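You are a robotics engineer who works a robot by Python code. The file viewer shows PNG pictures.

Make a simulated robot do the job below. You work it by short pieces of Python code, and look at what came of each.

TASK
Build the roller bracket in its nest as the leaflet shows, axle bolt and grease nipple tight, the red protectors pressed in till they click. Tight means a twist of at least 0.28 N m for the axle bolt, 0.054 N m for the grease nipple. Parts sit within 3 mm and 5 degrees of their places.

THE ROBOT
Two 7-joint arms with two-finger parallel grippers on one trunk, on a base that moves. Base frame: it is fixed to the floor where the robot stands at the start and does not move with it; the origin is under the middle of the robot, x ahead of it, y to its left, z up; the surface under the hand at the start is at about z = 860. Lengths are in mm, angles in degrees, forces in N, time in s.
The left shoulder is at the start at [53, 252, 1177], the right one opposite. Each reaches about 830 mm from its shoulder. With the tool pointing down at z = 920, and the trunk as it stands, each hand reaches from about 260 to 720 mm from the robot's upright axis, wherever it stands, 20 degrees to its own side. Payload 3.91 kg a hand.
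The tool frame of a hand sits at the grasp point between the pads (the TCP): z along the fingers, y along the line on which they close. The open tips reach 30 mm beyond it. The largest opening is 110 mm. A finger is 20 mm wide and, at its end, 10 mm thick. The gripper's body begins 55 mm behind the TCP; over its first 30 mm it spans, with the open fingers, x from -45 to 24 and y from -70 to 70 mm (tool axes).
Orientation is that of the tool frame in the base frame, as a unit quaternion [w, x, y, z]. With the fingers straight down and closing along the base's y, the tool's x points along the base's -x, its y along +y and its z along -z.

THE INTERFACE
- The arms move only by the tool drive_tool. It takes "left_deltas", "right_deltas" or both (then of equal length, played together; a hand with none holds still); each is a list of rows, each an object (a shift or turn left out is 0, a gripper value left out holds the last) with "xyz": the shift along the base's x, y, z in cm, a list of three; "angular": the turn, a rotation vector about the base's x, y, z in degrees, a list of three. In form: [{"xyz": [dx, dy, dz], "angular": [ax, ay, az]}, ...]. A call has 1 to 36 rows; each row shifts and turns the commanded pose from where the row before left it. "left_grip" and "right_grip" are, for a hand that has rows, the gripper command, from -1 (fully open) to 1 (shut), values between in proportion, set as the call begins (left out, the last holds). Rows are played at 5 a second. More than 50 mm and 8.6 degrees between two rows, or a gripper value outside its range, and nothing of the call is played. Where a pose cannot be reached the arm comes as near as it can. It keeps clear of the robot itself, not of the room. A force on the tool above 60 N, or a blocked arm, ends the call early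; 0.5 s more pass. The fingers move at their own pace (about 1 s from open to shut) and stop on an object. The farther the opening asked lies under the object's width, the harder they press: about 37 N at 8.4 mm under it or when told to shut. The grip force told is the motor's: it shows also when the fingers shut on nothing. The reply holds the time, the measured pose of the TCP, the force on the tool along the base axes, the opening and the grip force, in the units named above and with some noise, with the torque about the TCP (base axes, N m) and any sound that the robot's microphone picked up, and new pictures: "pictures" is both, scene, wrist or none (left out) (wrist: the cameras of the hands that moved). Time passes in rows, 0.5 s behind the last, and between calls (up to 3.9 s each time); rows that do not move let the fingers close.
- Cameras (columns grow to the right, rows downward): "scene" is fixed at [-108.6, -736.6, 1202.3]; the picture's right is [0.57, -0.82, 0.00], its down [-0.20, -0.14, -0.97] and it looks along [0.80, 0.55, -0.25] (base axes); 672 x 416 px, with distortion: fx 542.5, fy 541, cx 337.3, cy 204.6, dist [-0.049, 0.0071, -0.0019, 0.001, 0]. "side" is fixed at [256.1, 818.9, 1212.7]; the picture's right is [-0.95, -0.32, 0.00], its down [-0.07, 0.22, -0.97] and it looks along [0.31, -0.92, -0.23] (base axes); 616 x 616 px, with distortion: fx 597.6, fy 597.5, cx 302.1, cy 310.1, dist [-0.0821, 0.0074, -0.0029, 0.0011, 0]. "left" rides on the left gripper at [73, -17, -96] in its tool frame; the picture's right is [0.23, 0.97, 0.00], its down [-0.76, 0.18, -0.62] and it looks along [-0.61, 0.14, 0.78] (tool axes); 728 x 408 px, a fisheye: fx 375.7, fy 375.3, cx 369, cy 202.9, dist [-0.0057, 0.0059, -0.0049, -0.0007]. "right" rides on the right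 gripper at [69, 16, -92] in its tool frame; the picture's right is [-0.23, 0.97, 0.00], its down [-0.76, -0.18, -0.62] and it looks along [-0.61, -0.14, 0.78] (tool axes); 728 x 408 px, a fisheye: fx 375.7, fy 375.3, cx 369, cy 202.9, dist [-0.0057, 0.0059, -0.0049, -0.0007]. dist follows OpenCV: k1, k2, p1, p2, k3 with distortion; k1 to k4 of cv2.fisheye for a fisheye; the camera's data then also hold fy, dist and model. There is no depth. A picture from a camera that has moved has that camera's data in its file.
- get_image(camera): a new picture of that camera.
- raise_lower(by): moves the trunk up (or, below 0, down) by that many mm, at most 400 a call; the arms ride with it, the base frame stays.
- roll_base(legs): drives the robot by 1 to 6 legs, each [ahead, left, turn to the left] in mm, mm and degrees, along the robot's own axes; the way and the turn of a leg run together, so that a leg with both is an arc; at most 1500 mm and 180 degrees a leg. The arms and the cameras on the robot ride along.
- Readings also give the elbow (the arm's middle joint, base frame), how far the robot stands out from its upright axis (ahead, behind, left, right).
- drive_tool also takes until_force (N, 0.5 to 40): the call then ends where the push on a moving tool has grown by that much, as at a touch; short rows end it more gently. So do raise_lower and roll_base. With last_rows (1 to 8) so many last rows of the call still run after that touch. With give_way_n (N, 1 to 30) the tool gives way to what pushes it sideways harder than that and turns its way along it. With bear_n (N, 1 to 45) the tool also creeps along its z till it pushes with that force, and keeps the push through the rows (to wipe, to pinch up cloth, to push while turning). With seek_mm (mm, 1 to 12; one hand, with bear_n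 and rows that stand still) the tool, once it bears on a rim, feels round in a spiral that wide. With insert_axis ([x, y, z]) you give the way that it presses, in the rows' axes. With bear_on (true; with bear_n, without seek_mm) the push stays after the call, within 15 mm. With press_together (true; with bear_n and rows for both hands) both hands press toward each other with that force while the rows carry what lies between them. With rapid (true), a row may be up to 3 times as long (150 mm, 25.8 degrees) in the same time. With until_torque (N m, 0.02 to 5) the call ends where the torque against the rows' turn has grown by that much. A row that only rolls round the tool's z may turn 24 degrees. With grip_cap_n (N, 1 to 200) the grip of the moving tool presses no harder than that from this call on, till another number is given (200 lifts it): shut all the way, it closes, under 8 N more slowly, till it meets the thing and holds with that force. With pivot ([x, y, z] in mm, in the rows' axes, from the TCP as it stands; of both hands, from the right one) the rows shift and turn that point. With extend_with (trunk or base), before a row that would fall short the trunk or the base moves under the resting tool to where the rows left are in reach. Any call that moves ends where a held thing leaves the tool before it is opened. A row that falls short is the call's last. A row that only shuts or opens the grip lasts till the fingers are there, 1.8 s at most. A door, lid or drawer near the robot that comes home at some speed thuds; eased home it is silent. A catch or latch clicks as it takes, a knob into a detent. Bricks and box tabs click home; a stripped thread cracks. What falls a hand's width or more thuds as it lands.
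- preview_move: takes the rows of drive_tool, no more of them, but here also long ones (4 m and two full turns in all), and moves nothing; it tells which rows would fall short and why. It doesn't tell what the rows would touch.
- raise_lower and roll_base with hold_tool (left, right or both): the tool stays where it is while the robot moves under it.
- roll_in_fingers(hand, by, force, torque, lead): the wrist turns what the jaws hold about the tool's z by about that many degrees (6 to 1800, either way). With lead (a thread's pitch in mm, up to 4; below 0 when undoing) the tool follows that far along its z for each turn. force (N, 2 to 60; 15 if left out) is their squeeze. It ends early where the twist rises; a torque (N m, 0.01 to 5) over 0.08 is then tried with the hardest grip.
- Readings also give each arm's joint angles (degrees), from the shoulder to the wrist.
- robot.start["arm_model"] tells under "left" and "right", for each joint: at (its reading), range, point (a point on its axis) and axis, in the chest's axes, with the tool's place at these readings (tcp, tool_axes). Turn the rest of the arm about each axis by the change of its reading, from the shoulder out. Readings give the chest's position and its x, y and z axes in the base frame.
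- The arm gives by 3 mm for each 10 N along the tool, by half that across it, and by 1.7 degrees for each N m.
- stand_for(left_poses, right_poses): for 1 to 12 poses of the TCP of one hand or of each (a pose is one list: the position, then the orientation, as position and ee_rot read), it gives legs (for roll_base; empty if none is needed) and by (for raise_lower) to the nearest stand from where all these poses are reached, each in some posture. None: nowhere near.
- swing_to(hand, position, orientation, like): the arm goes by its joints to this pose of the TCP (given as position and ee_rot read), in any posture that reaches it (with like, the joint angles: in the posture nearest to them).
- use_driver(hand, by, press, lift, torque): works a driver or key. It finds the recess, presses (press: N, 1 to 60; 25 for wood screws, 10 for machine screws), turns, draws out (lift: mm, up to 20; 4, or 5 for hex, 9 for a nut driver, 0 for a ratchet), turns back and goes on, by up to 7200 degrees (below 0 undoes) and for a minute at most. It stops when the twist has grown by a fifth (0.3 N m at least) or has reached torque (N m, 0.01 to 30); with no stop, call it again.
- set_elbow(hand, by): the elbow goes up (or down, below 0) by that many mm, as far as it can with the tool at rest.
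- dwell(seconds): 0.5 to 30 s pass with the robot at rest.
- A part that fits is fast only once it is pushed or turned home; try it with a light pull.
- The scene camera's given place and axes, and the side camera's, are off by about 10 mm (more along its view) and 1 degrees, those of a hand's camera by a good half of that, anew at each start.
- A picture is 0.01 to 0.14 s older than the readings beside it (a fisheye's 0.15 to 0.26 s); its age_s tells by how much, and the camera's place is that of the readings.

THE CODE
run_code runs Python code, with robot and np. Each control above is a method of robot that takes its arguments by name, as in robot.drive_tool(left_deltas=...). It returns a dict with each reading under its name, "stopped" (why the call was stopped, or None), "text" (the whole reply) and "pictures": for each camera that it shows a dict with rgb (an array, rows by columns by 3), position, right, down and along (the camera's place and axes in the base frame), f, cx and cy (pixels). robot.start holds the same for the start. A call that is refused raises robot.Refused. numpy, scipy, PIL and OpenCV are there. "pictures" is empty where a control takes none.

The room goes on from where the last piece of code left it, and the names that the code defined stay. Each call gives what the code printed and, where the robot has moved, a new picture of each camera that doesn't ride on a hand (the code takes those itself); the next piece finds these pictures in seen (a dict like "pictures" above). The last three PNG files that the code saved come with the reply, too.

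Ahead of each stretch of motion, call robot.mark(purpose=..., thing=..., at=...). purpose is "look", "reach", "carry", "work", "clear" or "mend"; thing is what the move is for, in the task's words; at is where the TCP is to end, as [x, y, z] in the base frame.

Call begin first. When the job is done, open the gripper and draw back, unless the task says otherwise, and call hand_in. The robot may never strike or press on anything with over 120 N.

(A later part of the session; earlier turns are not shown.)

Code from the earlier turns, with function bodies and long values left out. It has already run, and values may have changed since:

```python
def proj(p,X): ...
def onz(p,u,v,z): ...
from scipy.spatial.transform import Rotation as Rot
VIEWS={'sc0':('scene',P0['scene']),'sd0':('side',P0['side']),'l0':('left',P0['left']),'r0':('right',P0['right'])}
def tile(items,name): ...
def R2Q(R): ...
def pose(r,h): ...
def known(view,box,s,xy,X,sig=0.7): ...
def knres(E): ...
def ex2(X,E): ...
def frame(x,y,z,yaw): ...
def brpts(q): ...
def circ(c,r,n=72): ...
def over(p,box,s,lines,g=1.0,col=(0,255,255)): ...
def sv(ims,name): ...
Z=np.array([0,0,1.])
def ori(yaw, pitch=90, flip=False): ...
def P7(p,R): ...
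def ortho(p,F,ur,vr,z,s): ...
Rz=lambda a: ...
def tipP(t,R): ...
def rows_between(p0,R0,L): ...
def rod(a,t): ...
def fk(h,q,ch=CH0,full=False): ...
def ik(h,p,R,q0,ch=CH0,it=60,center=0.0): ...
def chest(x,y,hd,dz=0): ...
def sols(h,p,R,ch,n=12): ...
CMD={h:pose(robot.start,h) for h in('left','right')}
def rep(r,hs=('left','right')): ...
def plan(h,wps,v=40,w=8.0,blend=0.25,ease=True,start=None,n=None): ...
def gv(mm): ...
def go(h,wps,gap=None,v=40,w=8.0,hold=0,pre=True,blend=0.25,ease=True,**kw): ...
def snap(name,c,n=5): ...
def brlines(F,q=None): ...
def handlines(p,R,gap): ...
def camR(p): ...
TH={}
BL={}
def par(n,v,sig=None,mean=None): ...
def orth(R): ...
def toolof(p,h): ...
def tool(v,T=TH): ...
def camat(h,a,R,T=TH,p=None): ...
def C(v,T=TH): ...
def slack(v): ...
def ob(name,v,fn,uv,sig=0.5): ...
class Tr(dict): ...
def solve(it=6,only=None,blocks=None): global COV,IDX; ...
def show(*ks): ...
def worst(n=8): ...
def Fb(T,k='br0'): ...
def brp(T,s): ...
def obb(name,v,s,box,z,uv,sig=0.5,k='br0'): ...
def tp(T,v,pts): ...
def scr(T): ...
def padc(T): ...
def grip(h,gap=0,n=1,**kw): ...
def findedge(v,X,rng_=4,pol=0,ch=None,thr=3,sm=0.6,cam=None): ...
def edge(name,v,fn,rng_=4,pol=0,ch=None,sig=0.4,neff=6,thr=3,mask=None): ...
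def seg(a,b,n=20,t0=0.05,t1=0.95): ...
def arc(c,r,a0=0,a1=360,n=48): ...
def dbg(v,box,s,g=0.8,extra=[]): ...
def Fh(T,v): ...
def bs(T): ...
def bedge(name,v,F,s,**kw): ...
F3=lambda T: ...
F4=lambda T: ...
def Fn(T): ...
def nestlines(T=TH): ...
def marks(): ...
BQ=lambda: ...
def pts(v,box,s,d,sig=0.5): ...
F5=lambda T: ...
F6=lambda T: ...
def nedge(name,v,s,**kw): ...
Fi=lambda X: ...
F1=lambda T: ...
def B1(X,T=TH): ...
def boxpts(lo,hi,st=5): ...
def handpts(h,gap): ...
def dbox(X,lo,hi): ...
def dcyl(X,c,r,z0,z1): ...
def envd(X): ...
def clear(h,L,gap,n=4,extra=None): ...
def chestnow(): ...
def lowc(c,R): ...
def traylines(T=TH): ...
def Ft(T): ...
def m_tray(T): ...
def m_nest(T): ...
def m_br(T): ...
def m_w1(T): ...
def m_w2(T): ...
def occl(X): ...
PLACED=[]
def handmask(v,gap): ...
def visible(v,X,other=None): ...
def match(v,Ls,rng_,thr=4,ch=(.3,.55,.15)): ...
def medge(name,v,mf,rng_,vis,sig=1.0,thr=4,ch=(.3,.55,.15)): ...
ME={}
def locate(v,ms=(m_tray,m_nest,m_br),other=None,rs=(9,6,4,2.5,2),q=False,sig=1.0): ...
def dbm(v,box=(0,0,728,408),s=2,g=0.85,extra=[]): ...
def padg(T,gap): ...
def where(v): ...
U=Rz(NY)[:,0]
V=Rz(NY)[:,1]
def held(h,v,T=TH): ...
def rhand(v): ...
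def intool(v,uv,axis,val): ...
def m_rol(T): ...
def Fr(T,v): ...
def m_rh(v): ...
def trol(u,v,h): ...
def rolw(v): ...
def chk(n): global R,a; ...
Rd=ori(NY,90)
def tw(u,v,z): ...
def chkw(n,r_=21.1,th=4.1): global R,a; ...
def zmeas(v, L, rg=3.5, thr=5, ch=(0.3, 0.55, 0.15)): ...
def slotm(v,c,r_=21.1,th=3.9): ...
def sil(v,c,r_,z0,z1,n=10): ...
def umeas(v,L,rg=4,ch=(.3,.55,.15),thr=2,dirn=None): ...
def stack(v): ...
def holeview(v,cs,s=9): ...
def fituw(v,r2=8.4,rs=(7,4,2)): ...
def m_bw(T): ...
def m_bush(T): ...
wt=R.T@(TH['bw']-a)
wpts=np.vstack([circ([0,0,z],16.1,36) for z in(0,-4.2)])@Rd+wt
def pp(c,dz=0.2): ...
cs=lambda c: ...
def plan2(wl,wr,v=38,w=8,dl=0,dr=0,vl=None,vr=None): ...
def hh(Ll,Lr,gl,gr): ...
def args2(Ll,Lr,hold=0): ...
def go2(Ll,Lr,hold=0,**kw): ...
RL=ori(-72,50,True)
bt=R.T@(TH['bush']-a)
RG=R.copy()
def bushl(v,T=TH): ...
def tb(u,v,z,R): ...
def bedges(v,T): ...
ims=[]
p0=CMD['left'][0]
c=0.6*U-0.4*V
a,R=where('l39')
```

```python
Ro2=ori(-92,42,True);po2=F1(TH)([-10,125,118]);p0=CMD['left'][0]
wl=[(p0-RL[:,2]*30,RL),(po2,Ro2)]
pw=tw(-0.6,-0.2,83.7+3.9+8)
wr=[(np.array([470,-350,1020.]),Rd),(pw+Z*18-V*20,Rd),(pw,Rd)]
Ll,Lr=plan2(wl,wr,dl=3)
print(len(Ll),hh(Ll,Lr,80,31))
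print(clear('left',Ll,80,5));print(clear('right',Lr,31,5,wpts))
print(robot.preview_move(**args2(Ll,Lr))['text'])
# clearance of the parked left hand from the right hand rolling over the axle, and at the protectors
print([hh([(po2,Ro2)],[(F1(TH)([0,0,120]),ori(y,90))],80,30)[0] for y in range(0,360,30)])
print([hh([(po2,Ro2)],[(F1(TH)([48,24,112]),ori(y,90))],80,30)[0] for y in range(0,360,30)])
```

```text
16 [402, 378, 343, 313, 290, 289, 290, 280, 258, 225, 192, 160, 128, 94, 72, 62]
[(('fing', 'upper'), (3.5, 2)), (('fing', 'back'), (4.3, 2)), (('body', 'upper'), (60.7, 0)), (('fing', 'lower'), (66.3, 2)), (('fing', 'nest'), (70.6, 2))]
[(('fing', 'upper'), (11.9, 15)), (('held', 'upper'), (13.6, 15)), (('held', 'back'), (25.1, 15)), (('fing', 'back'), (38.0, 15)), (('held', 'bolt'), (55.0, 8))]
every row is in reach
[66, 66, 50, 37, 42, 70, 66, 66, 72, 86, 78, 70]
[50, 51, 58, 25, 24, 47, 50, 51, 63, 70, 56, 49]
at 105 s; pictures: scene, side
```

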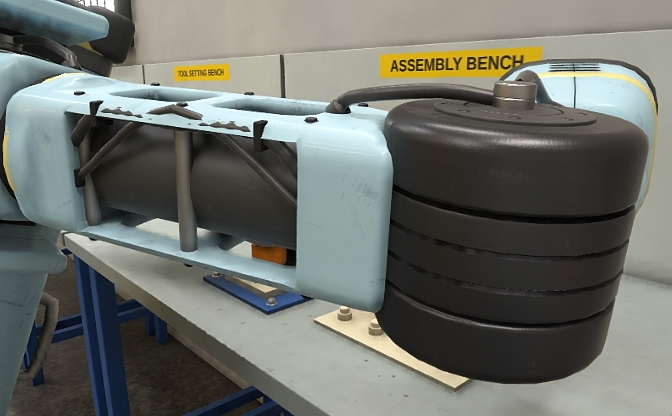

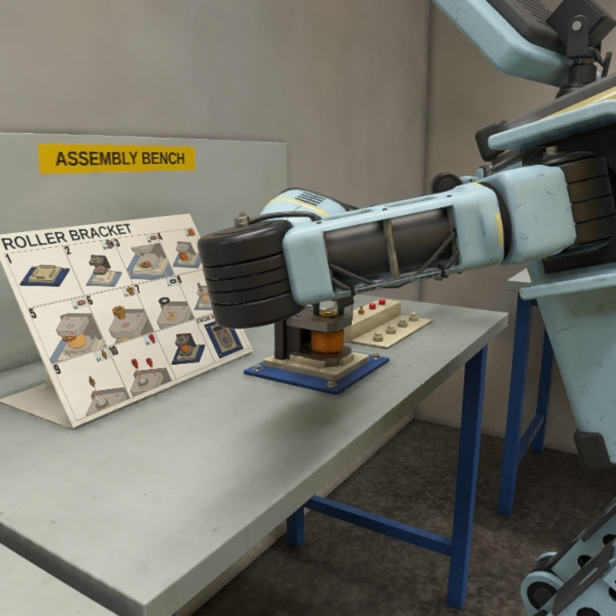

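```python
po2=F1(TH)([-12,145,108]);wl=[(p0-RL[:,2]*25,RL),(po2,Ro2)]
Ll,Lr=plan2(wl,wr,dl=3);print(min(hh(Ll,Lr,80,31)),clear('left',Ll[3:],80,3))
robot.mark(purpose='carry',thing='black washer',at=list(map(float,tw(0,0,90.5))))
r=go2(Ll,Lr,hold=3,left_grip=gv(76))
snap('r40','right');snap('l40','left')
a,R=tool('r40');locate('r40',other=rhand('l40')+[wpts@R.T+a,F1(TH)(np.vstack([circ([0,0,78],16),circ([0,0,84],16)]))]);a,R=where('r40');print('washer top',B1(a+R@wt))
locate('l40',other=rhand('r40')+[F1(TH)(np.vstack([circ([0,0,78],16),circ([0,0,98],16)]))]);where('l40')
wl_=[circ(a+R@wt,16),circ(a+R@wt,8.5),circ(a+R@wt-3.9*Z,16)];bl_=[F1(TH)(circ([0,0,83.7],16)),F1(TH)(circ([0,0,78.4],16))]
sv([dbm('r40',s=1),dbm('l40',s=1)],'a.png')
def zv(v,X,hw=45,s=8,lines=[],g=0.7,rot=False):
    c=proj(C(v),X)[0].round().astype(int);im=over(C(v),(c[0]-hw,c[1]-hw,c[0]+hw,c[1]+hw),s,lines,g);return im[::-1,::-1] if rot else im
X=F1(TH)([0,0,88])
sv([zv('r40',X,60,6),zv('r40',X,60,6,wl_[:2]+bl_[:1])],'b.png');sv([zv('l40',X,45,8,rot=True),zv('l40',X,45,8,[wl_[0]]+bl_[:1],rot=True)],'c.png')
```

```text
83 [(('fing', 'upper'), (13.0, 0)), (('fing', 'back'), (13.8, 0)), (('body', 'upper'), (72.1, 0))]
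t 109.0 stopped: None
left [563.8  -7.6 985.6] err [ 1.88  1.61 -1.71] rot err [-0.05  0.1  -0.17] F [0.8, -0.5, -0.1] M [0.01, -0.01, 0.01] gap 76.2 0.0 q [89.0, 72.5, -74.2, 119.4, 109.9, -47.0, -41.3]
right [ 530.8 -153.2 1002.1] err [ 1.45 -2.48  3.1 ] rot err [-0.01 -0.11  0.06] F [0.0, -0.3, -0.7] M [0.02, 0.02, 0.01] gap 30.6 21.6 q [108.4, 0.0, -81.8, 83.2, 84.6, -97.7, -100.7]
  >> left_mean force: [0.09, -0.03, -0.3]
  >> right_mean force: [0.02, -0.26, -0.4]
  >> left joints allow a turn about the tool's z of: [130.0, -220.0]
  >> right joints allow a turn about the tool's z of: [270.0, -70.0]
r40 158 med 0.3 d_r40 [ 0.35  1.43  1.36 -0.01 -0.01 -0.14] +- [0.15 0.11 0.17 0.06 0.11 0.06]
r40 true-cmd uvz [ 2.05 -1.16  2.6 ] rot uvz [-0.17 -0.11 -0.07]
washer top [ 1.5  -1.45 98.22]
l40 241 med 0.32 d_l40 [-0.08  0.64 -0.69 -0.2   0.11 -0.27] +- [0.33 0.28 0.26 0.1  0.06 0.12]
l40 true-cmd uvz [ 1.13  2.04 -3.51] rot uvz [-0.19 -0.03 -0.14]
at 109 s; pictures: scene, side, a.png, b.png, c.png
```

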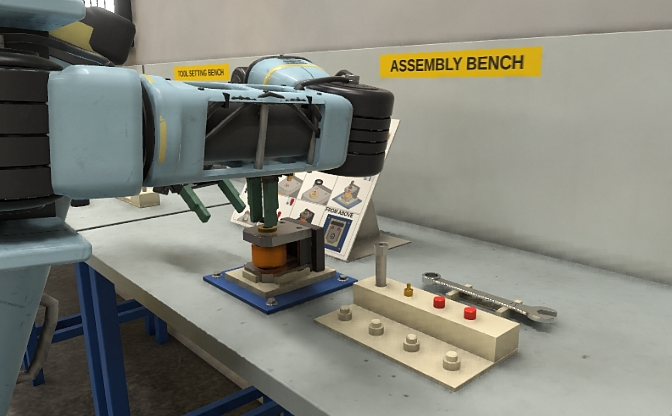

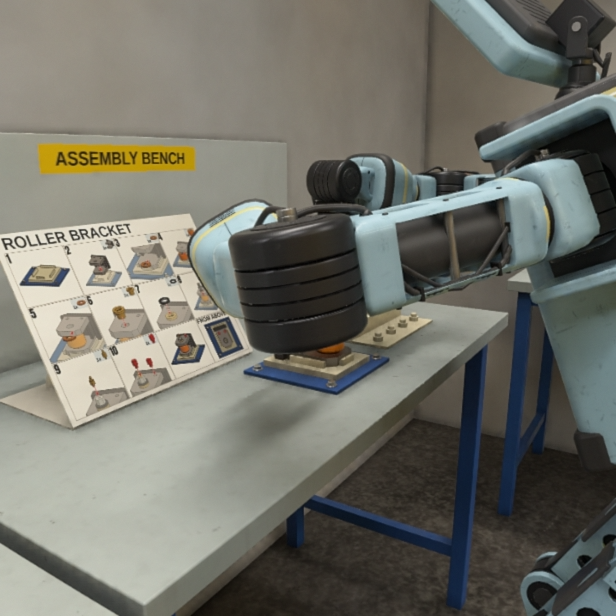

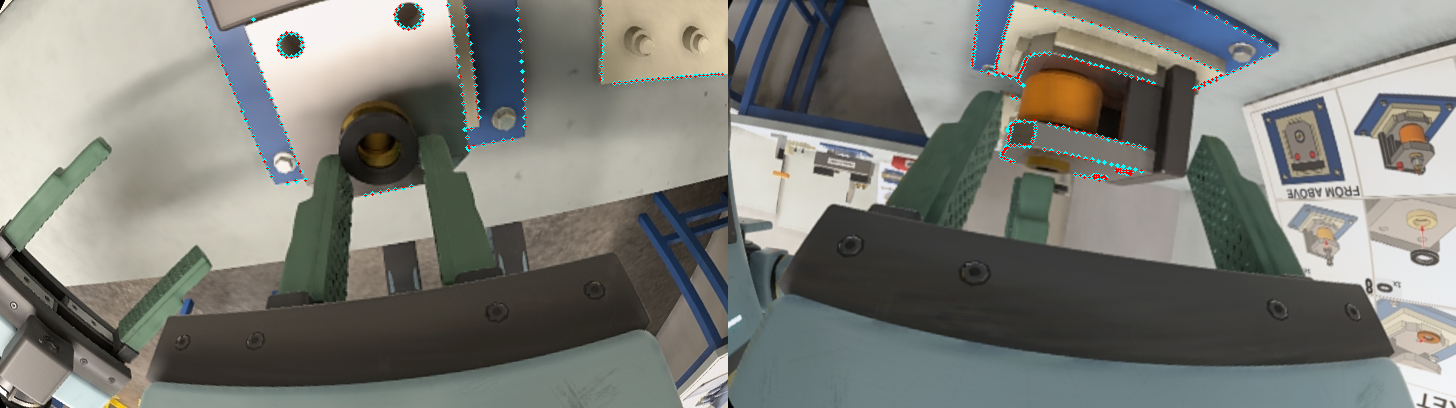

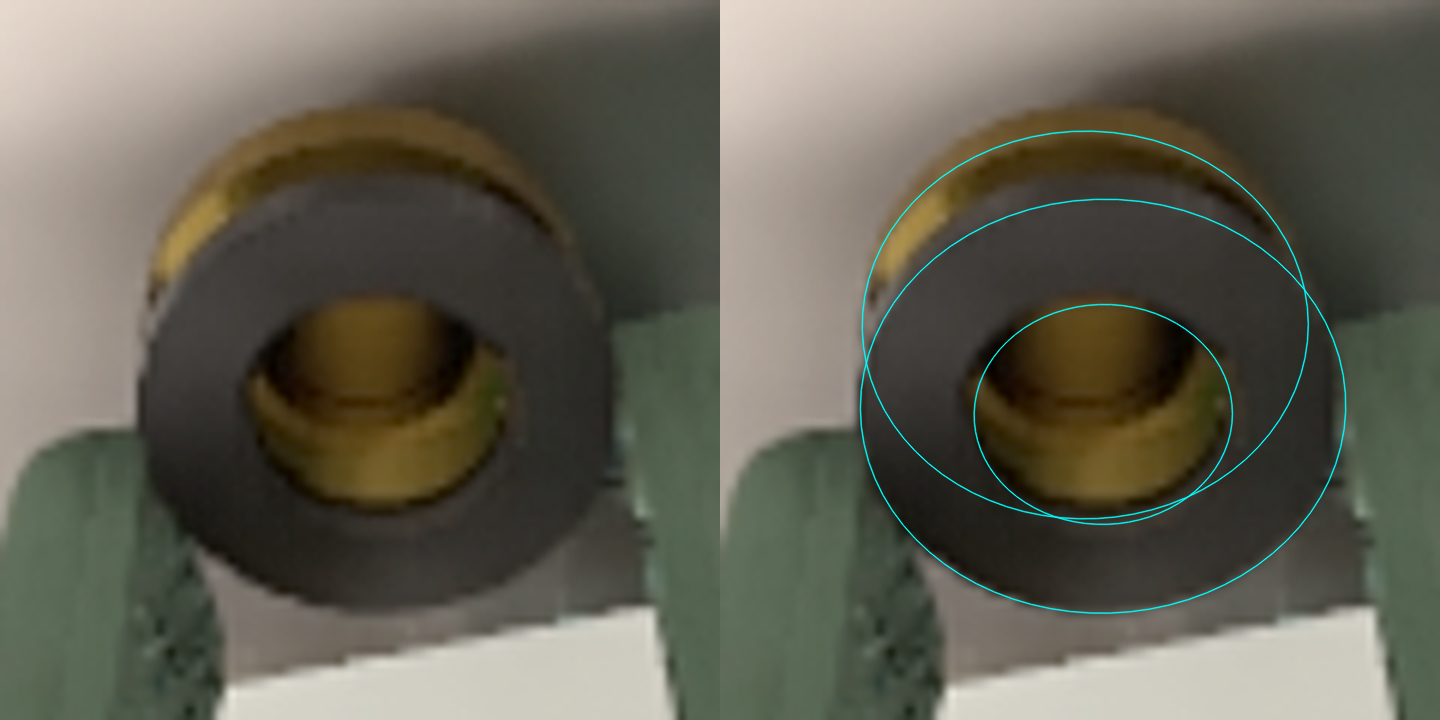

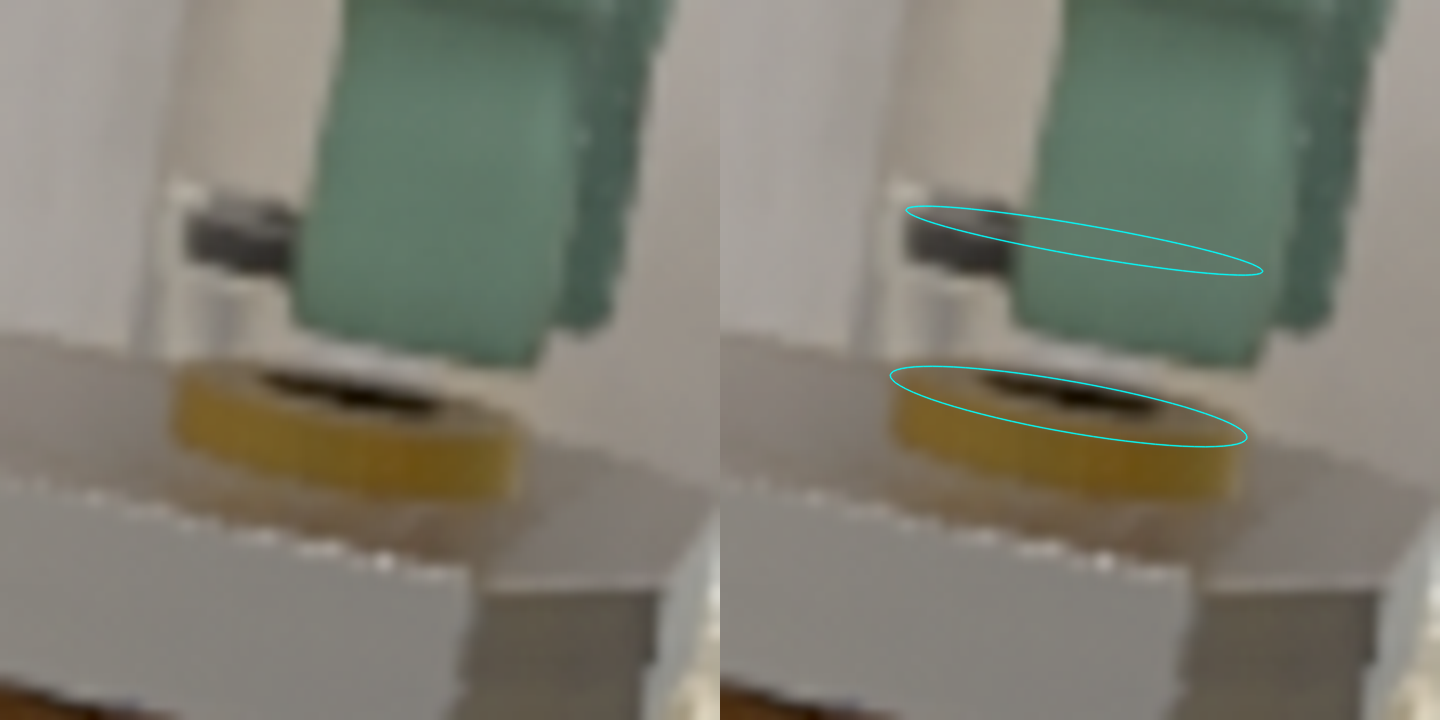

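```python
BU=F1(TH)(np.vstack([circ([0,0,78],16),circ([0,0,84],16)]))
snap('r41','right');snap('l41','left')
a,R=tool('r41');locate('r41',other=rhand('l41')+[wpts@R.T+a,BU]);a,R=where('r41');print('washer top',B1(a+R@wt))
locate('l41',other=rhand('r41')+[F1(TH)(np.vstack([circ([0,0,78],16),circ([0,0,98],16)]))]);where('l41')
def fitedges(items,names,rs=(3,2,2),sig=0.7,thr=2,ch=(.3,.55,.15)):
    ks=['X%d'%i for i in range(len(items))]
    for rg in rs:
        for k,(v,mf) in zip(ks,items): medge(k,v,mf,rg,np.ones(len(np.vstack(mf(TH))),bool),sig,thr,ch)
        solve(3,names,ks)
    for k,(v,mf) in zip(ks,items):
        e=BL.pop(k)(TH);ME.pop(k);print(' ',v,len(e),np.median(np.abs(e)).round(2),end='')
    print();show(*names)
par('wp',B1(a+R@wt)+[0,0,0.4],[1,1,0.15]);par('wr',[16,8.5],[.3,.3])
mf=lambda T:[F1(T)(arc(T['wp'],T['wr'][1],-70,70,24)),F1(T)(arc(T['wp']-[0,0,3.9],T['wr'][1],120,240,24)),F1(T)(arc(T['wp']-[0,0,3.9],T['wr'][0],-15,70,24)),F1(T)(arc(T['wp'],T['wr'][0],135,235,24))]
fitedges([('r41',mf)],['wp','wr'])
sv([zv('r41',X,60,6,mf(TH)),zv('l41',X,45,8,[F1(TH)(circ(TH['wp'],16))],rot=True)],'b.png')
```

```text
r41 157 med 0.3 d_r41 [ 0.37  1.4   1.37 -0.    0.02 -0.12] +- [0.15 0.11 0.17 0.06 0.11 0.06]
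r41 true-cmd uvz [ 2.08 -1.18  2.61] rot uvz [-0.17 -0.07 -0.06]
washer top [ 1.51 -1.46 98.22]
l41 242 med 0.33 d_l41 [-0.08  0.64 -0.6  -0.16  0.1  -0.27] +- [0.33 0.28 0.27 0.1  0.06 0.12]
l41 true-cmd uvz [ 1.12  2.05 -3.41] rot uvz [-0.15 -0.02 -0.14]
  r41 92 0.46
wp [ 1.77 -1.3  98.63] +- [0.1  0.06 0.15]
wr [15.96  8.9 ] +- [0.05 0.05]
at 109 s; pictures: b.png
```

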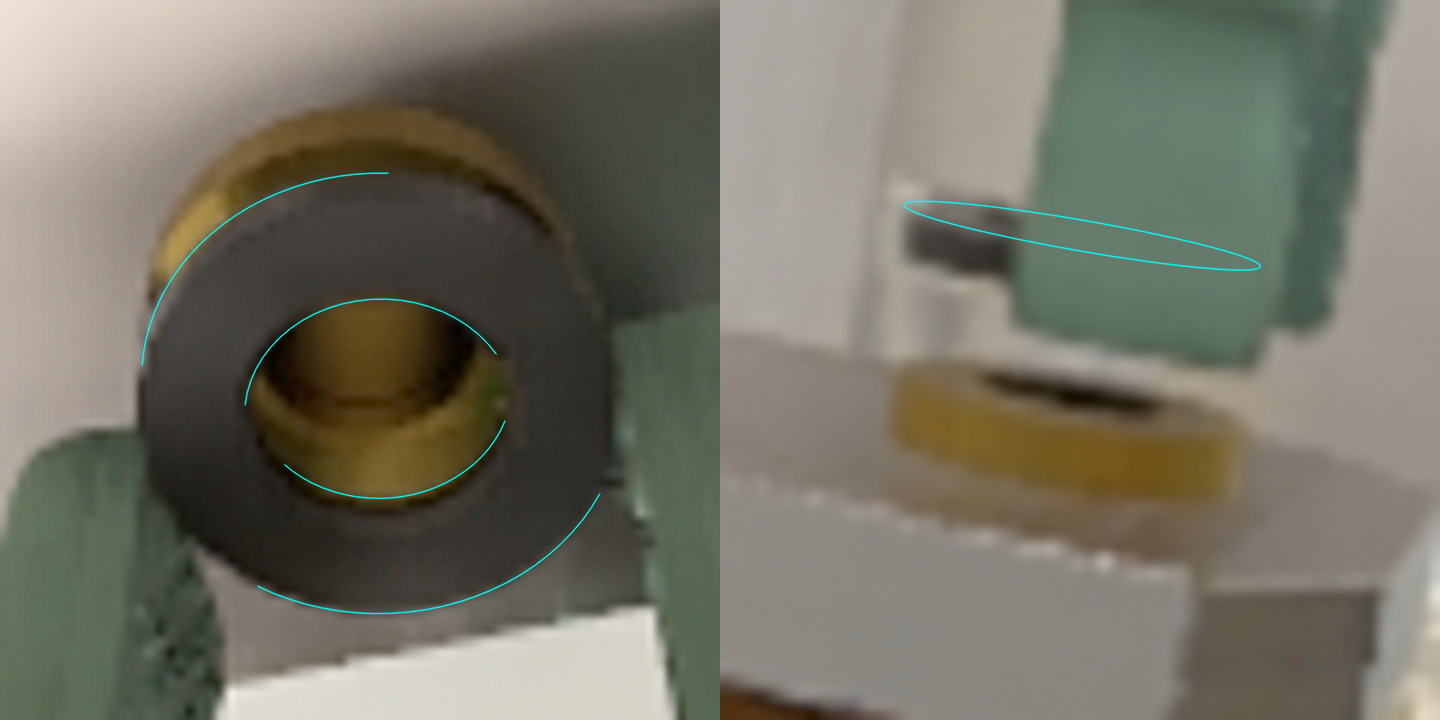

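```python
p0=CMD['right'][0];c=-1.5*U+1.1*V
robot.mark(purpose='carry',thing='black washer',at=list(map(float,p0+c-10*Z)))
r=go('right',[(p0+c-3*Z,Rd),(p0+c-10*Z,Rd)],v=1.8,hold=3,until_force=3)
def both(n,top=98,extra=[]):
    vr,vl='r%d'%n,'l%d'%n;snap(vr,'right');snap(vl,'left')
    cyl=F1(TH)(np.vstack([circ([0,0,78],16),circ([0,0,top],16)]))
    locate(vr,other=rhand(vl)+[cyl]+extra);a,R=where(vr)
    locate(vl,other=rhand(vr)+[cyl]+extra);return a,R
a,R=both(42);print('washer top',B1(a+R@wt))
par('wp',B1(a+R@wt)+[0,0,0.4],[1,1,0.15]);fitedges([('r42',mf)],['wp'])
sv([zv('r42',X,60,6,mf(TH)),zv('l42',X,45,8,[],rot=True)],'b.png')
```

```text
t 110.8 stopped: stopped in row 6 (right hand): the force on the tool changed by as much as was asked; the commanded pose now lies on the row's line, as far along as the tool got
right [ 528.  -150.7  994.4] err [-0.16 -1.41  5.4 ] rot err [-0.13 -0.1   0.06] F [-0.3, -0.6, 0.5] M [-0.01, -0.01, 0.02] gap 30.6 22.2 q [107.8, -0.2, -82.2, 83.3, 84.0, -97.2, -100.4]
  >> right joints allow a turn about the tool's z of: [270.0, -70.0]
  >> stopped in row 6 (right hand): the force on the tool changed by as much as was asked; the commanded pose now lies on the row's line, as far along as the tool got
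r42 147 med 0.25 d_r42 [0.85 0.03 0.73 0.12 0.1  0.01] +- [0.14 0.11 0.16 0.06 0.11 0.06]
r42 true-cmd uvz [1.37 1.06 0.32] rot uvz [-0.05  0.21 -0.02]
l42 243 med 0.33 d_l42 [ 0.18  0.52 -1.09 -0.25  0.16 -0.28] +- [0.33 0.28 0.26 0.1  0.06 0.12]
washer top [-0.59  0.5  91.3 ]
  r42 84 0.68
wp [-0.27  0.94 91.72] +- [0.09 0.07 0.14]
at 111 s; pictures: scene, side, b.png
```

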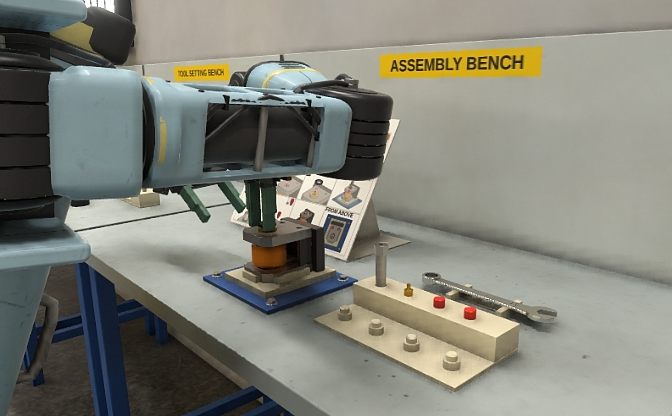

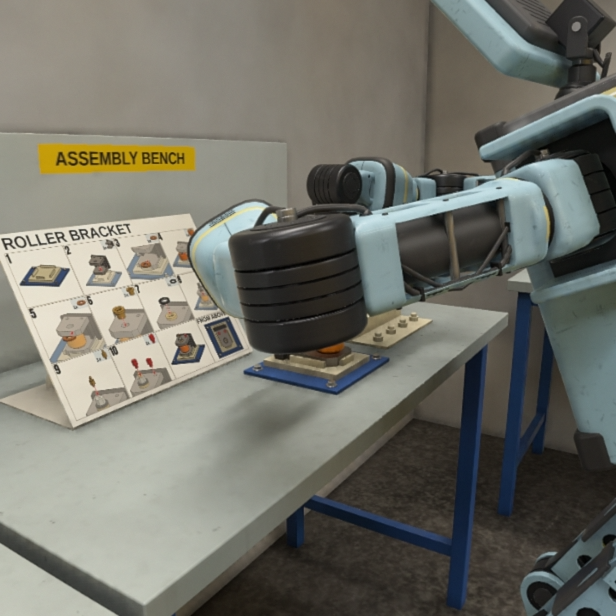

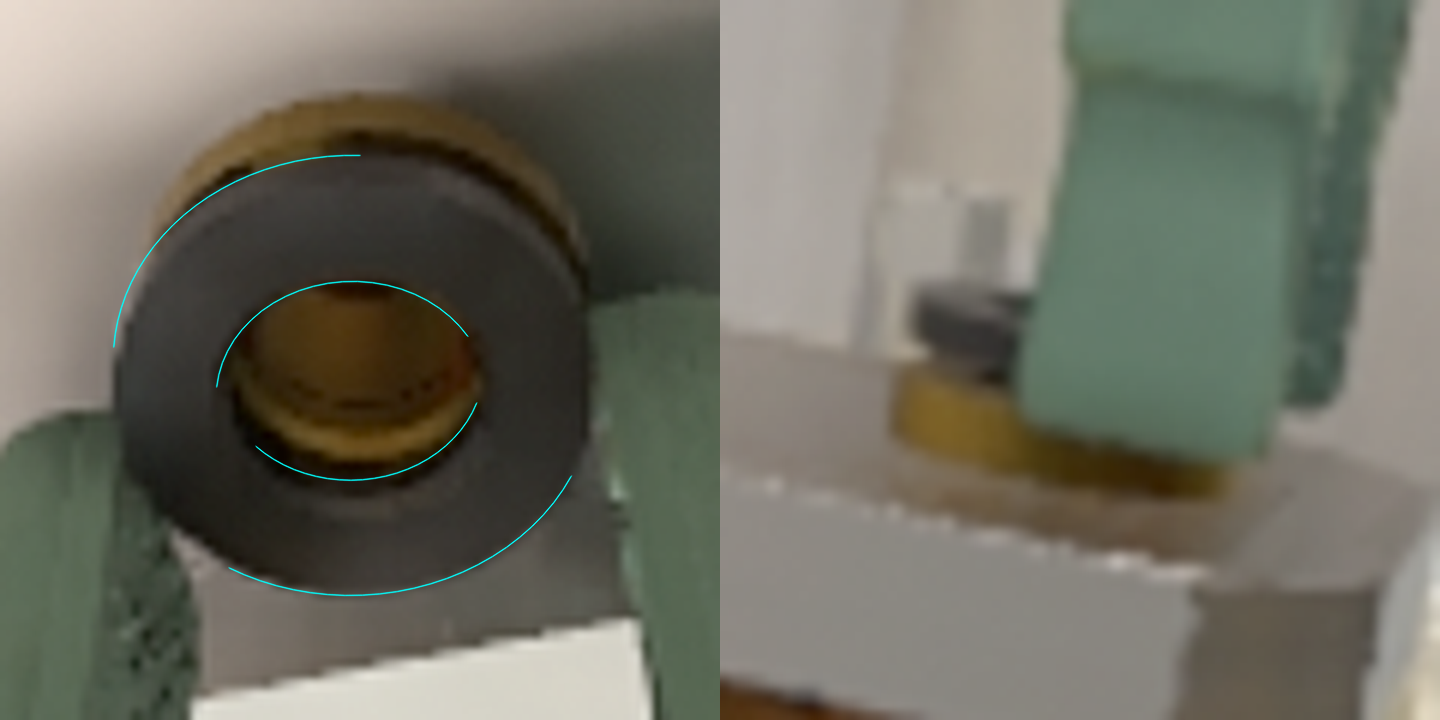

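```python
p0=CMD['right'][0]
r=go('right',[(p0+0.6*U-0.65*V,Rd)],v=10,hold=1)
a,R=both(43);print('washer top',B1(a+R@wt))
par('wp',B1(a+R@wt)+[0,0,0.4],[1,1,0.15]);fitedges([('r43',mf)],['wp'])
sv([zv('r43',X,60,6,mf(TH)),zv('l43',X,45,8,[],rot=True)],'b.png')
# existing views of the bolt
ims=[]
for v in VIEWS:
    c=C(v);d=TH['bolt']-c['position'];uv=proj(c,TH['bolt'])[0]
    if d@c['along']>0 and 10<uv[0]<c['rgb'].shape[1]-10 and 10<uv[1]<c['rgb'].shape[0]-10: print(v,uv.round(),round(np.linalg.norm(d)),round(np.degrees(np.arcsin(-d[2]/np.linalg.norm(d)))),end=' | ')
```

```text
t 111.2 stopped: None
right [ 529.2 -149.6  994.9] err [0.77 1.87 0.5 ] rot err [-0.01 -0.11  0.06] F [-1.3, -0.3, 0.1] M [0.0, 0.02, 0.02] gap 30.6 22.1 q [107.8, -0.1, -82.2, 83.3, 84.0, -97.2, -100.5]
  >> right joints allow a turn about the tool's z of: [270.0, -70.0]
r43 149 med 0.3 d_r43 [-0.38  1.15  0.94 -0.02  0.06 -0.09] +- [0.14 0.11 0.16 0.06 0.11 0.06]
r43 true-cmd uvz [0.87 1.61 0.34] rot uvz [-0.13  0.08  0.03]
l43 243 med 0.35 d_l43 [ 0.01  0.36 -0.79 -0.19  0.16 -0.28] +- [0.33 0.28 0.26 0.1  0.06 0.12]
washer top [-0.48  0.41 91.32]
  r43 85 0.65
wp [-0.06  0.87 91.79] +- [0.09 0.07 0.14]
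sc0 [381. 244.] 809 17 | sd0 [349. 289.] 1249 12 | l0 [ 33. 117.] 494 37 | r0 [424. 258.] 458 42 | sd1 [349. 289.] 1249 12 | sc1 [381. 244.] 809 17 | sd4 [349. 289.] 1249 12 | sc4 [381. 244.] 809 17 | l5 [ 32. 137.] 239 35 | r5 [609. 214.] 499 38 | sd5 [349. 289.] 1249 12 | sc5 [381. 244.] 809 17 | r5b [609. 214.] 499 38 | l5b [ 31. 136.] 239 35 | r6 [609. 213.] 499 38 | sd6 [349. 289.] 1249 12 | sc6 [381. 244.] 809 17 | r7 [610. 215.] 501 38 | sd7 [349. 289.] 1249 12 | sc7 [381. 244.] 809 17 | l8 [352. 192.] 450 -4 | r8 [610. 214.] 500 38 | sd8 [349. 289.] 1249 12 | sc8 [381. 244.] 809 17 | r9 [376.  28.] 217 70 | l10 [352. 192.] 449 -4 | sc10 [381. 244.] 809 17 | l13 [351. 193.] 449 -4 | l14 [351. 193.] 449 -4 | l15 [351. 193.] 449 -4 | l16 [351. 193.] 448 -4 | l17 [352. 193.] 448 -4 | sc17 [381. 244.] 809 17 | sd17 [349. 289.] 1249 12 | sc18 [381. 244.] 809 17 | l18 [351. 193.] 448 -4 | l20 [352. 193.] 449 -4 | l21 [352. 194.] 449 -4 | l22 [352. 193.] 449 -4 | l23 [352. 193.] 450 -4 | sc23 [381. 244.] 809 17 | r24 [ 53. 106.] 93 39 | l24 [352. 193.] 449 -4 | sc24 [381. 244.] 809 17 | sc25 [381. 244.] 809 17 | l26 [352. 193.] 449 -4 | l27 [353. 194.] 449 -4 | l28 [352. 194.] 449 -4 | l29 [353. 194.] 449 -4 | l30 [352. 194.] 449 -4 | l31 [352. 193.] 449 -4 | sc31 [381. 244.] 809 17 | l33 [352. 193.] 449 -4 | l34 [352. 194.] 449 -4 | l35 [352. 194.] 449 -4 | sc36 [381. 244.] 809 17 | sd36 [349. 289.] 1249 12 | l38 [285. 178.] 341 13 | l39 [280. 201.] 336 10 | l40 [335. 194.] 474 4 | l41 [335. 194.] 474 4 | l42 [335. 195.] 473 4 | l43 [335. 195.] 473 4 |
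at 111 s; pictures: scene, side, b.png
```

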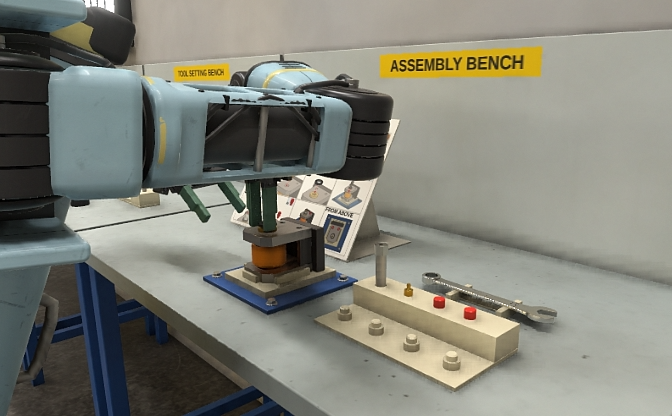

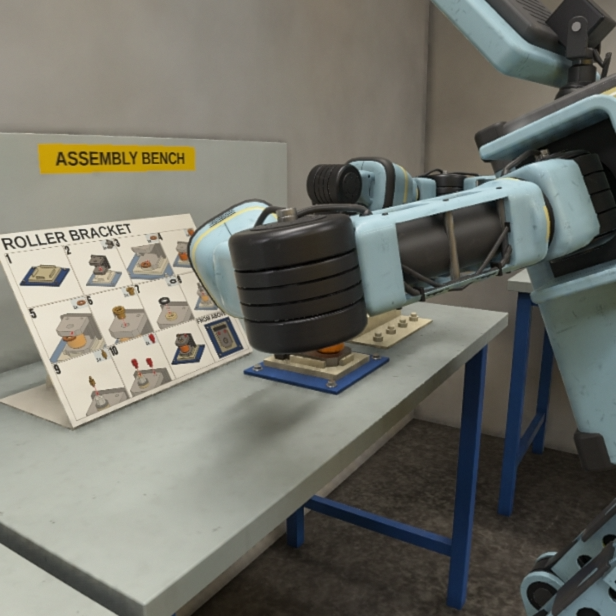

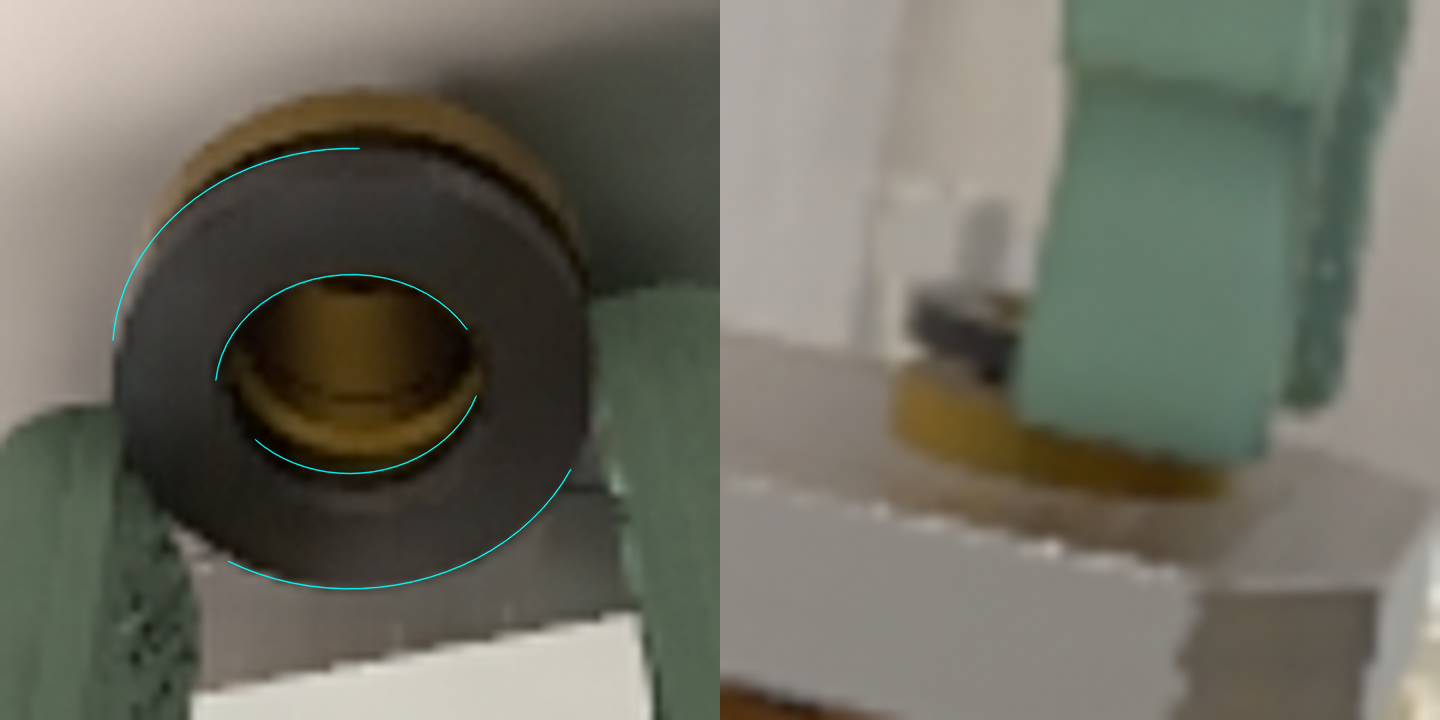

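```python
robot.mark(purpose='clear',thing='black washer',at=list(map(float,CMD['right'][0])))
r=grip('right',42,1)
a,R=both(44)
par('wp',[0,0,87.6],[1,1,0.15]);par('wr',[16,8.6],[.3,.3])
mf2=lambda T:[F1(T)(arc(T['wp']-[0,0,3.9],16,-60,60,24)),F1(T)(arc(T['wp'],16,100,260,36))]
fitedges([('r44',mf2)],['wp'],rs=(5,3,2))
sv([zv('r44',X,60,6,mf2(TH)),zv('l44',X,45,8,[],rot=True)],'b.png')
sv([zv('r24',TH['bolt']-Z*5,70,5,[],0.9),zv('r9',TH['bolt'],35,10,[],0.9)],'a.png')
sv([zv('l5',TH['bolt']-Z*15,50,7,[],0.9),zv('r9',TH['nip'],25,14,[],0.9)],'c.png')
```

```text
t 111.8 stopped: None
right [ 529.2 -149.6  994.9] err [0.77 1.87 0.5 ] rot err [-0.01 -0.11  0.06] F [0.7, 0.1, 0.3] M [0.02, -0.04, -0.01] gap 41.7 0.1 q [107.8, -0.1, -82.2, 83.3, 84.0, -97.2, -100.5]
  >> left_mean force: [-0.24, -0.33, 0.08]
  >> right_mean force: [-0.04, 0.25, -0.04]
  >> right joints allow a turn about the tool's z of: [270.0, -70.0]
r44 154 med 0.3 d_r44 [ 0.07  0.41  0.9   0.02  0.03 -0.11] +- [0.14 0.11 0.16 0.06 0.12 0.06]
r44 true-cmd uvz [1.49 1.02 0.3 ] rot uvz [-0.08  0.06 -0.01]
l44 245 med 0.32 d_l44 [-0.08  0.37 -0.89 -0.23  0.14 -0.29] +- [0.33 0.28 0.26 0.1  0.06 0.12]
  r44 59 0.38
wp [-0.17  0.19 87.66] +- [0.1  0.07 0.14]
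at 112 s; pictures: scene, side, b.png, a.png, c.png
```

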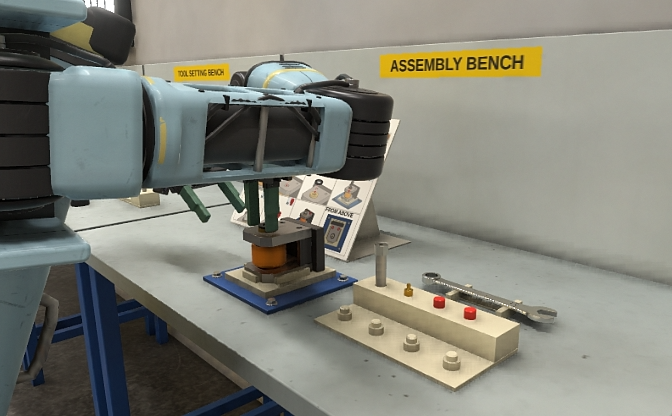

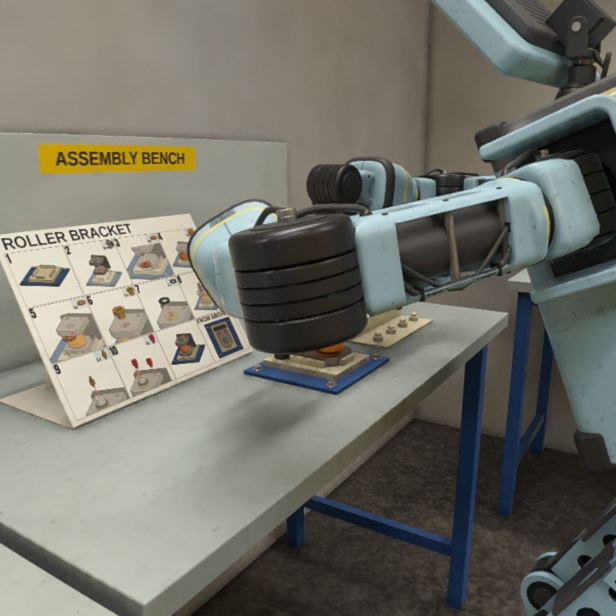

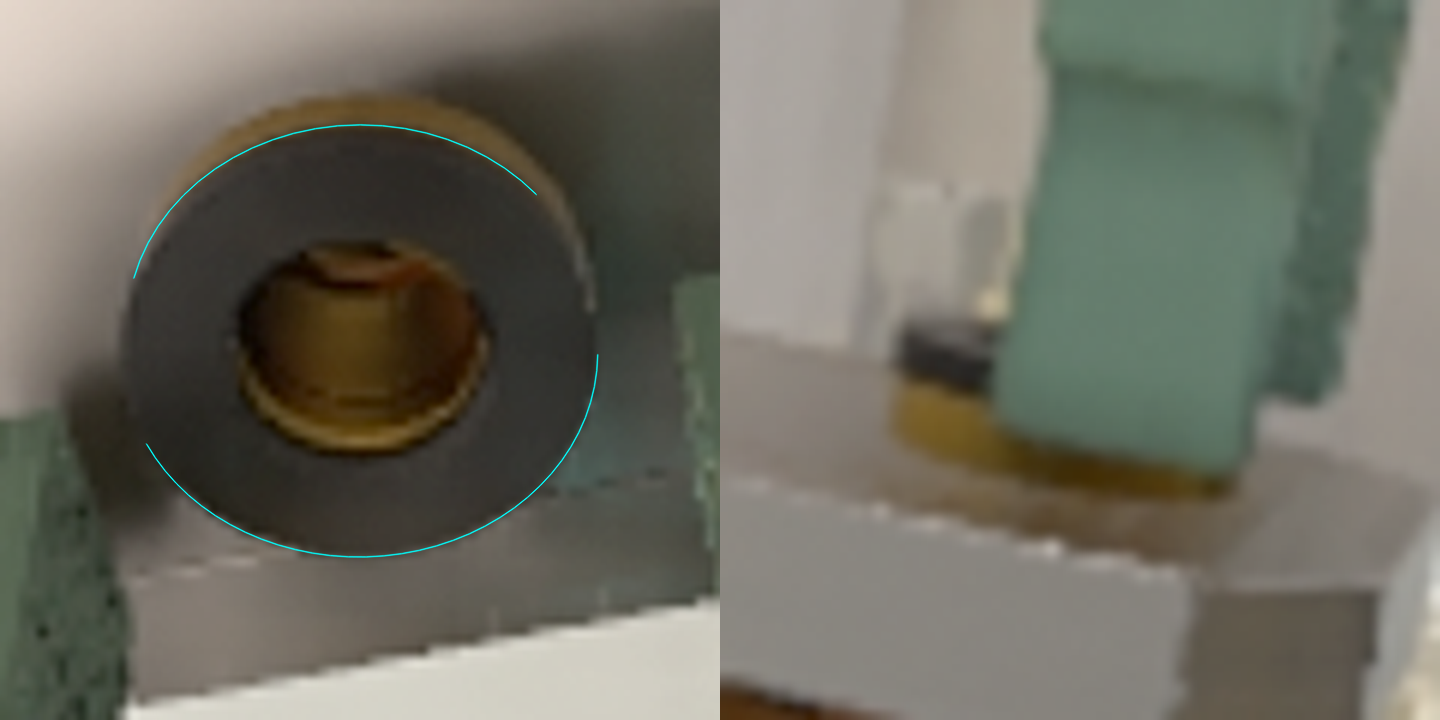

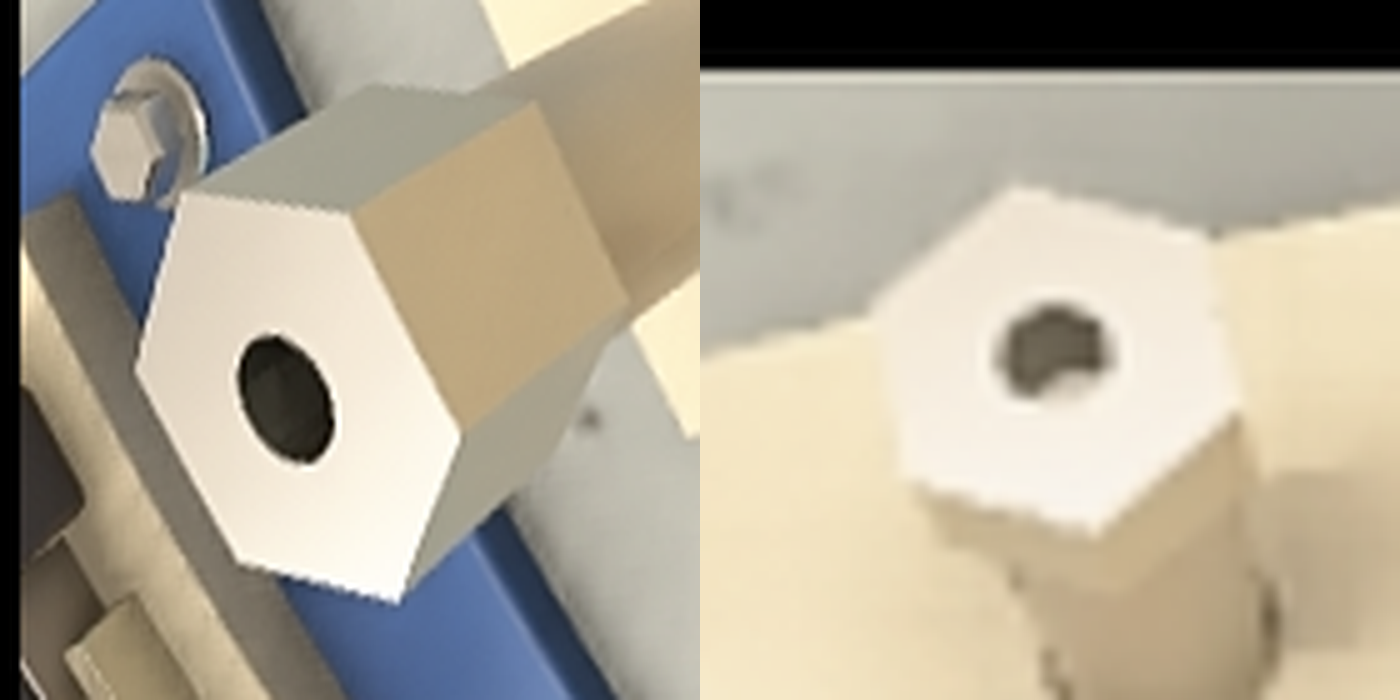

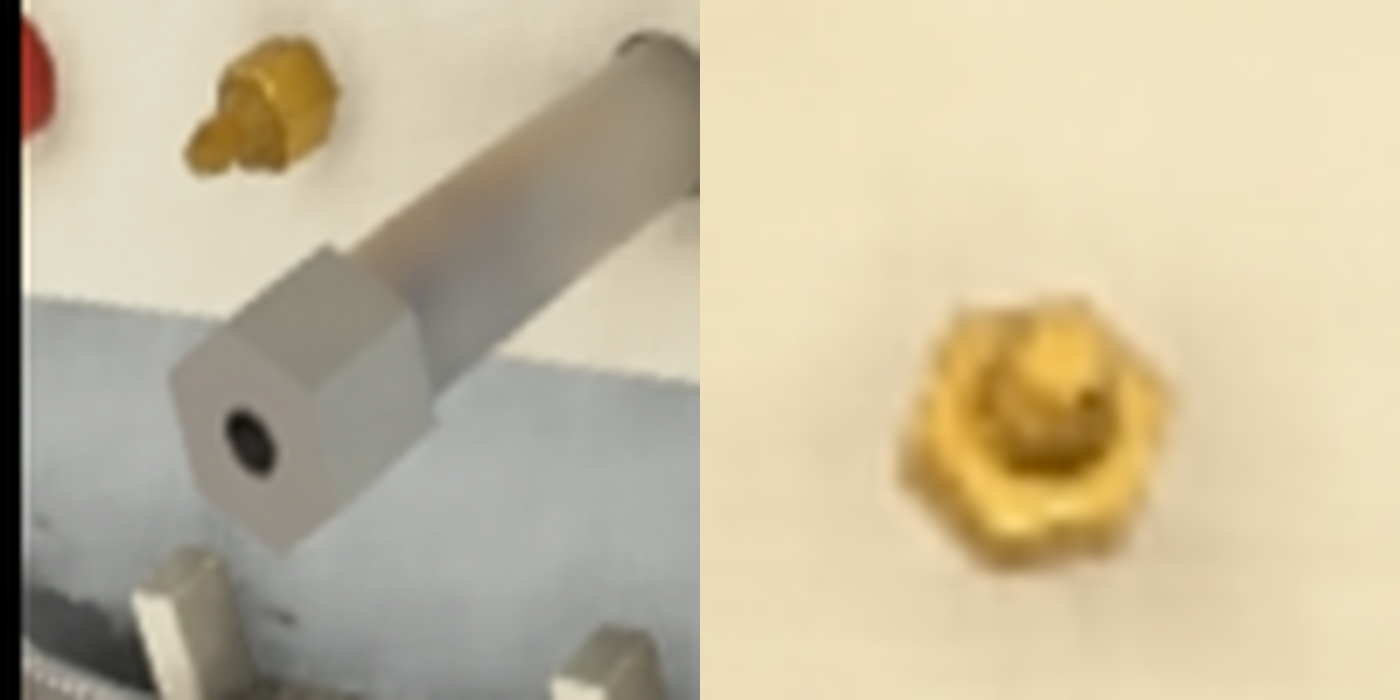

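```python
PLACED.append(None) if False else None
def unz(v,X,hw,s,pts,off=0):
    c=proj(C(v),X)[0].round().astype(int);return (np.array(pts,float)-[off,0]+.5)/s-.5+(c-hw)
B0=TH['bolt'].copy()
obs={'r24':(unz('r24',B0-5*Z,70,5,[(184,191),(353,210),(461,433),(399,603),(238,563),(135,369)]),unz('r24',B0-5*Z,70,5,[(538,100),(629,299),(375,84)])),
'r9':(unz('r9',B0,35,10,[(1018,184),(1212,240),(1243,408),(1100,533),(910,477),(868,308)],700),np.zeros((0,2))),
'l5':(unz('l5',B0-15*Z,50,7,[(222,330),(312,387),(335,500),(283,554),(195,492),(168,382)]),unz('l5',B0-15*Z,50,7,[(330,245),(420,310),(437,425)]))}
def hexa(c,ang,af): t=np.radians(ang+60*np.arange(7));return np.array(c,float)+af/np.sqrt(3)*np.stack([np.cos(t),np.sin(t),0*t],1)
for v,(t,b) in obs.items():
    P=np.array([onz(C(v),*q,963.3) for q in t]);d=P-P.mean(0);print(v,P.mean(0),np.degrees(np.arctan2(d[:,1],d[:,0]))%60,np.linalg.norm(d,axis=1)*np.sqrt(3))
from scipy.optimize import least_squares
def res(x):
    o=[]
    for v,(t,b) in obs.items():
        for q,dz in((t,0),(b,x[5])):
            m=proj(C(v),hexa(x[:3]-dz*Z,x[3],x[4])[:6])
            for k in q: o+=list(m[np.linalg.norm(m-k,axis=1).argmin()]-k)
    return np.array(o)
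s=min((least_squares(res,[*B0,a0,18,13]) for a0 in(0,20,40)),key=lambda s:s.cost);print(s.x,np.abs(s.fun).mean());HB=s.x
sv([zv('r24',B0-Z*30,130,3,[hexa(HB[:3],HB[3],HB[4]),hexa(HB[:3]-HB[5]*Z,HB[3],HB[4]),circ([*HB[:2],899],8)],0.9),zv('l5',B0-Z*30,65,6,[hexa(HB[:3],HB[3],HB[4]),circ([*HB[:2],899],8)],0.9)],'a.png')
# leaflet steps 8-10 as the left camera sees them now
im=C('l38')['rgb'][::-1,::-1];tile([(im,(0,130,170,230),8)],'b.png')
print([ (v,VIEWS[v][0]) for v in VIEWS if v[0] not in 'lrs'])
```

```text
r24 [ 554.64 -362.21  963.3 ] [45.63 45.54 46.7  45.57 45.7  45.87] [18.92 19.46 18.9  19.19 19.46 19.06]
r9 [ 554.47 -362.52  963.3 ] [46.6  43.32 46.28 47.12 45.   46.9 ] [19.19 19.2  18.85 19.07 18.82 19.6 ]
l5 [ 554.55 -362.    963.3 ] [47.98 47.69 51.67 48.66 47.31 50.82] [17.52 19.97 17.77 18.28 19.68 18.35]
[ 554.62 -362.26  963.28   46.28   18.95   14.13] 0.45438279393689546
[('tmpL', 'left'), ('tmpR', 'right')]
at 112 s; pictures: a.png, b.png
```

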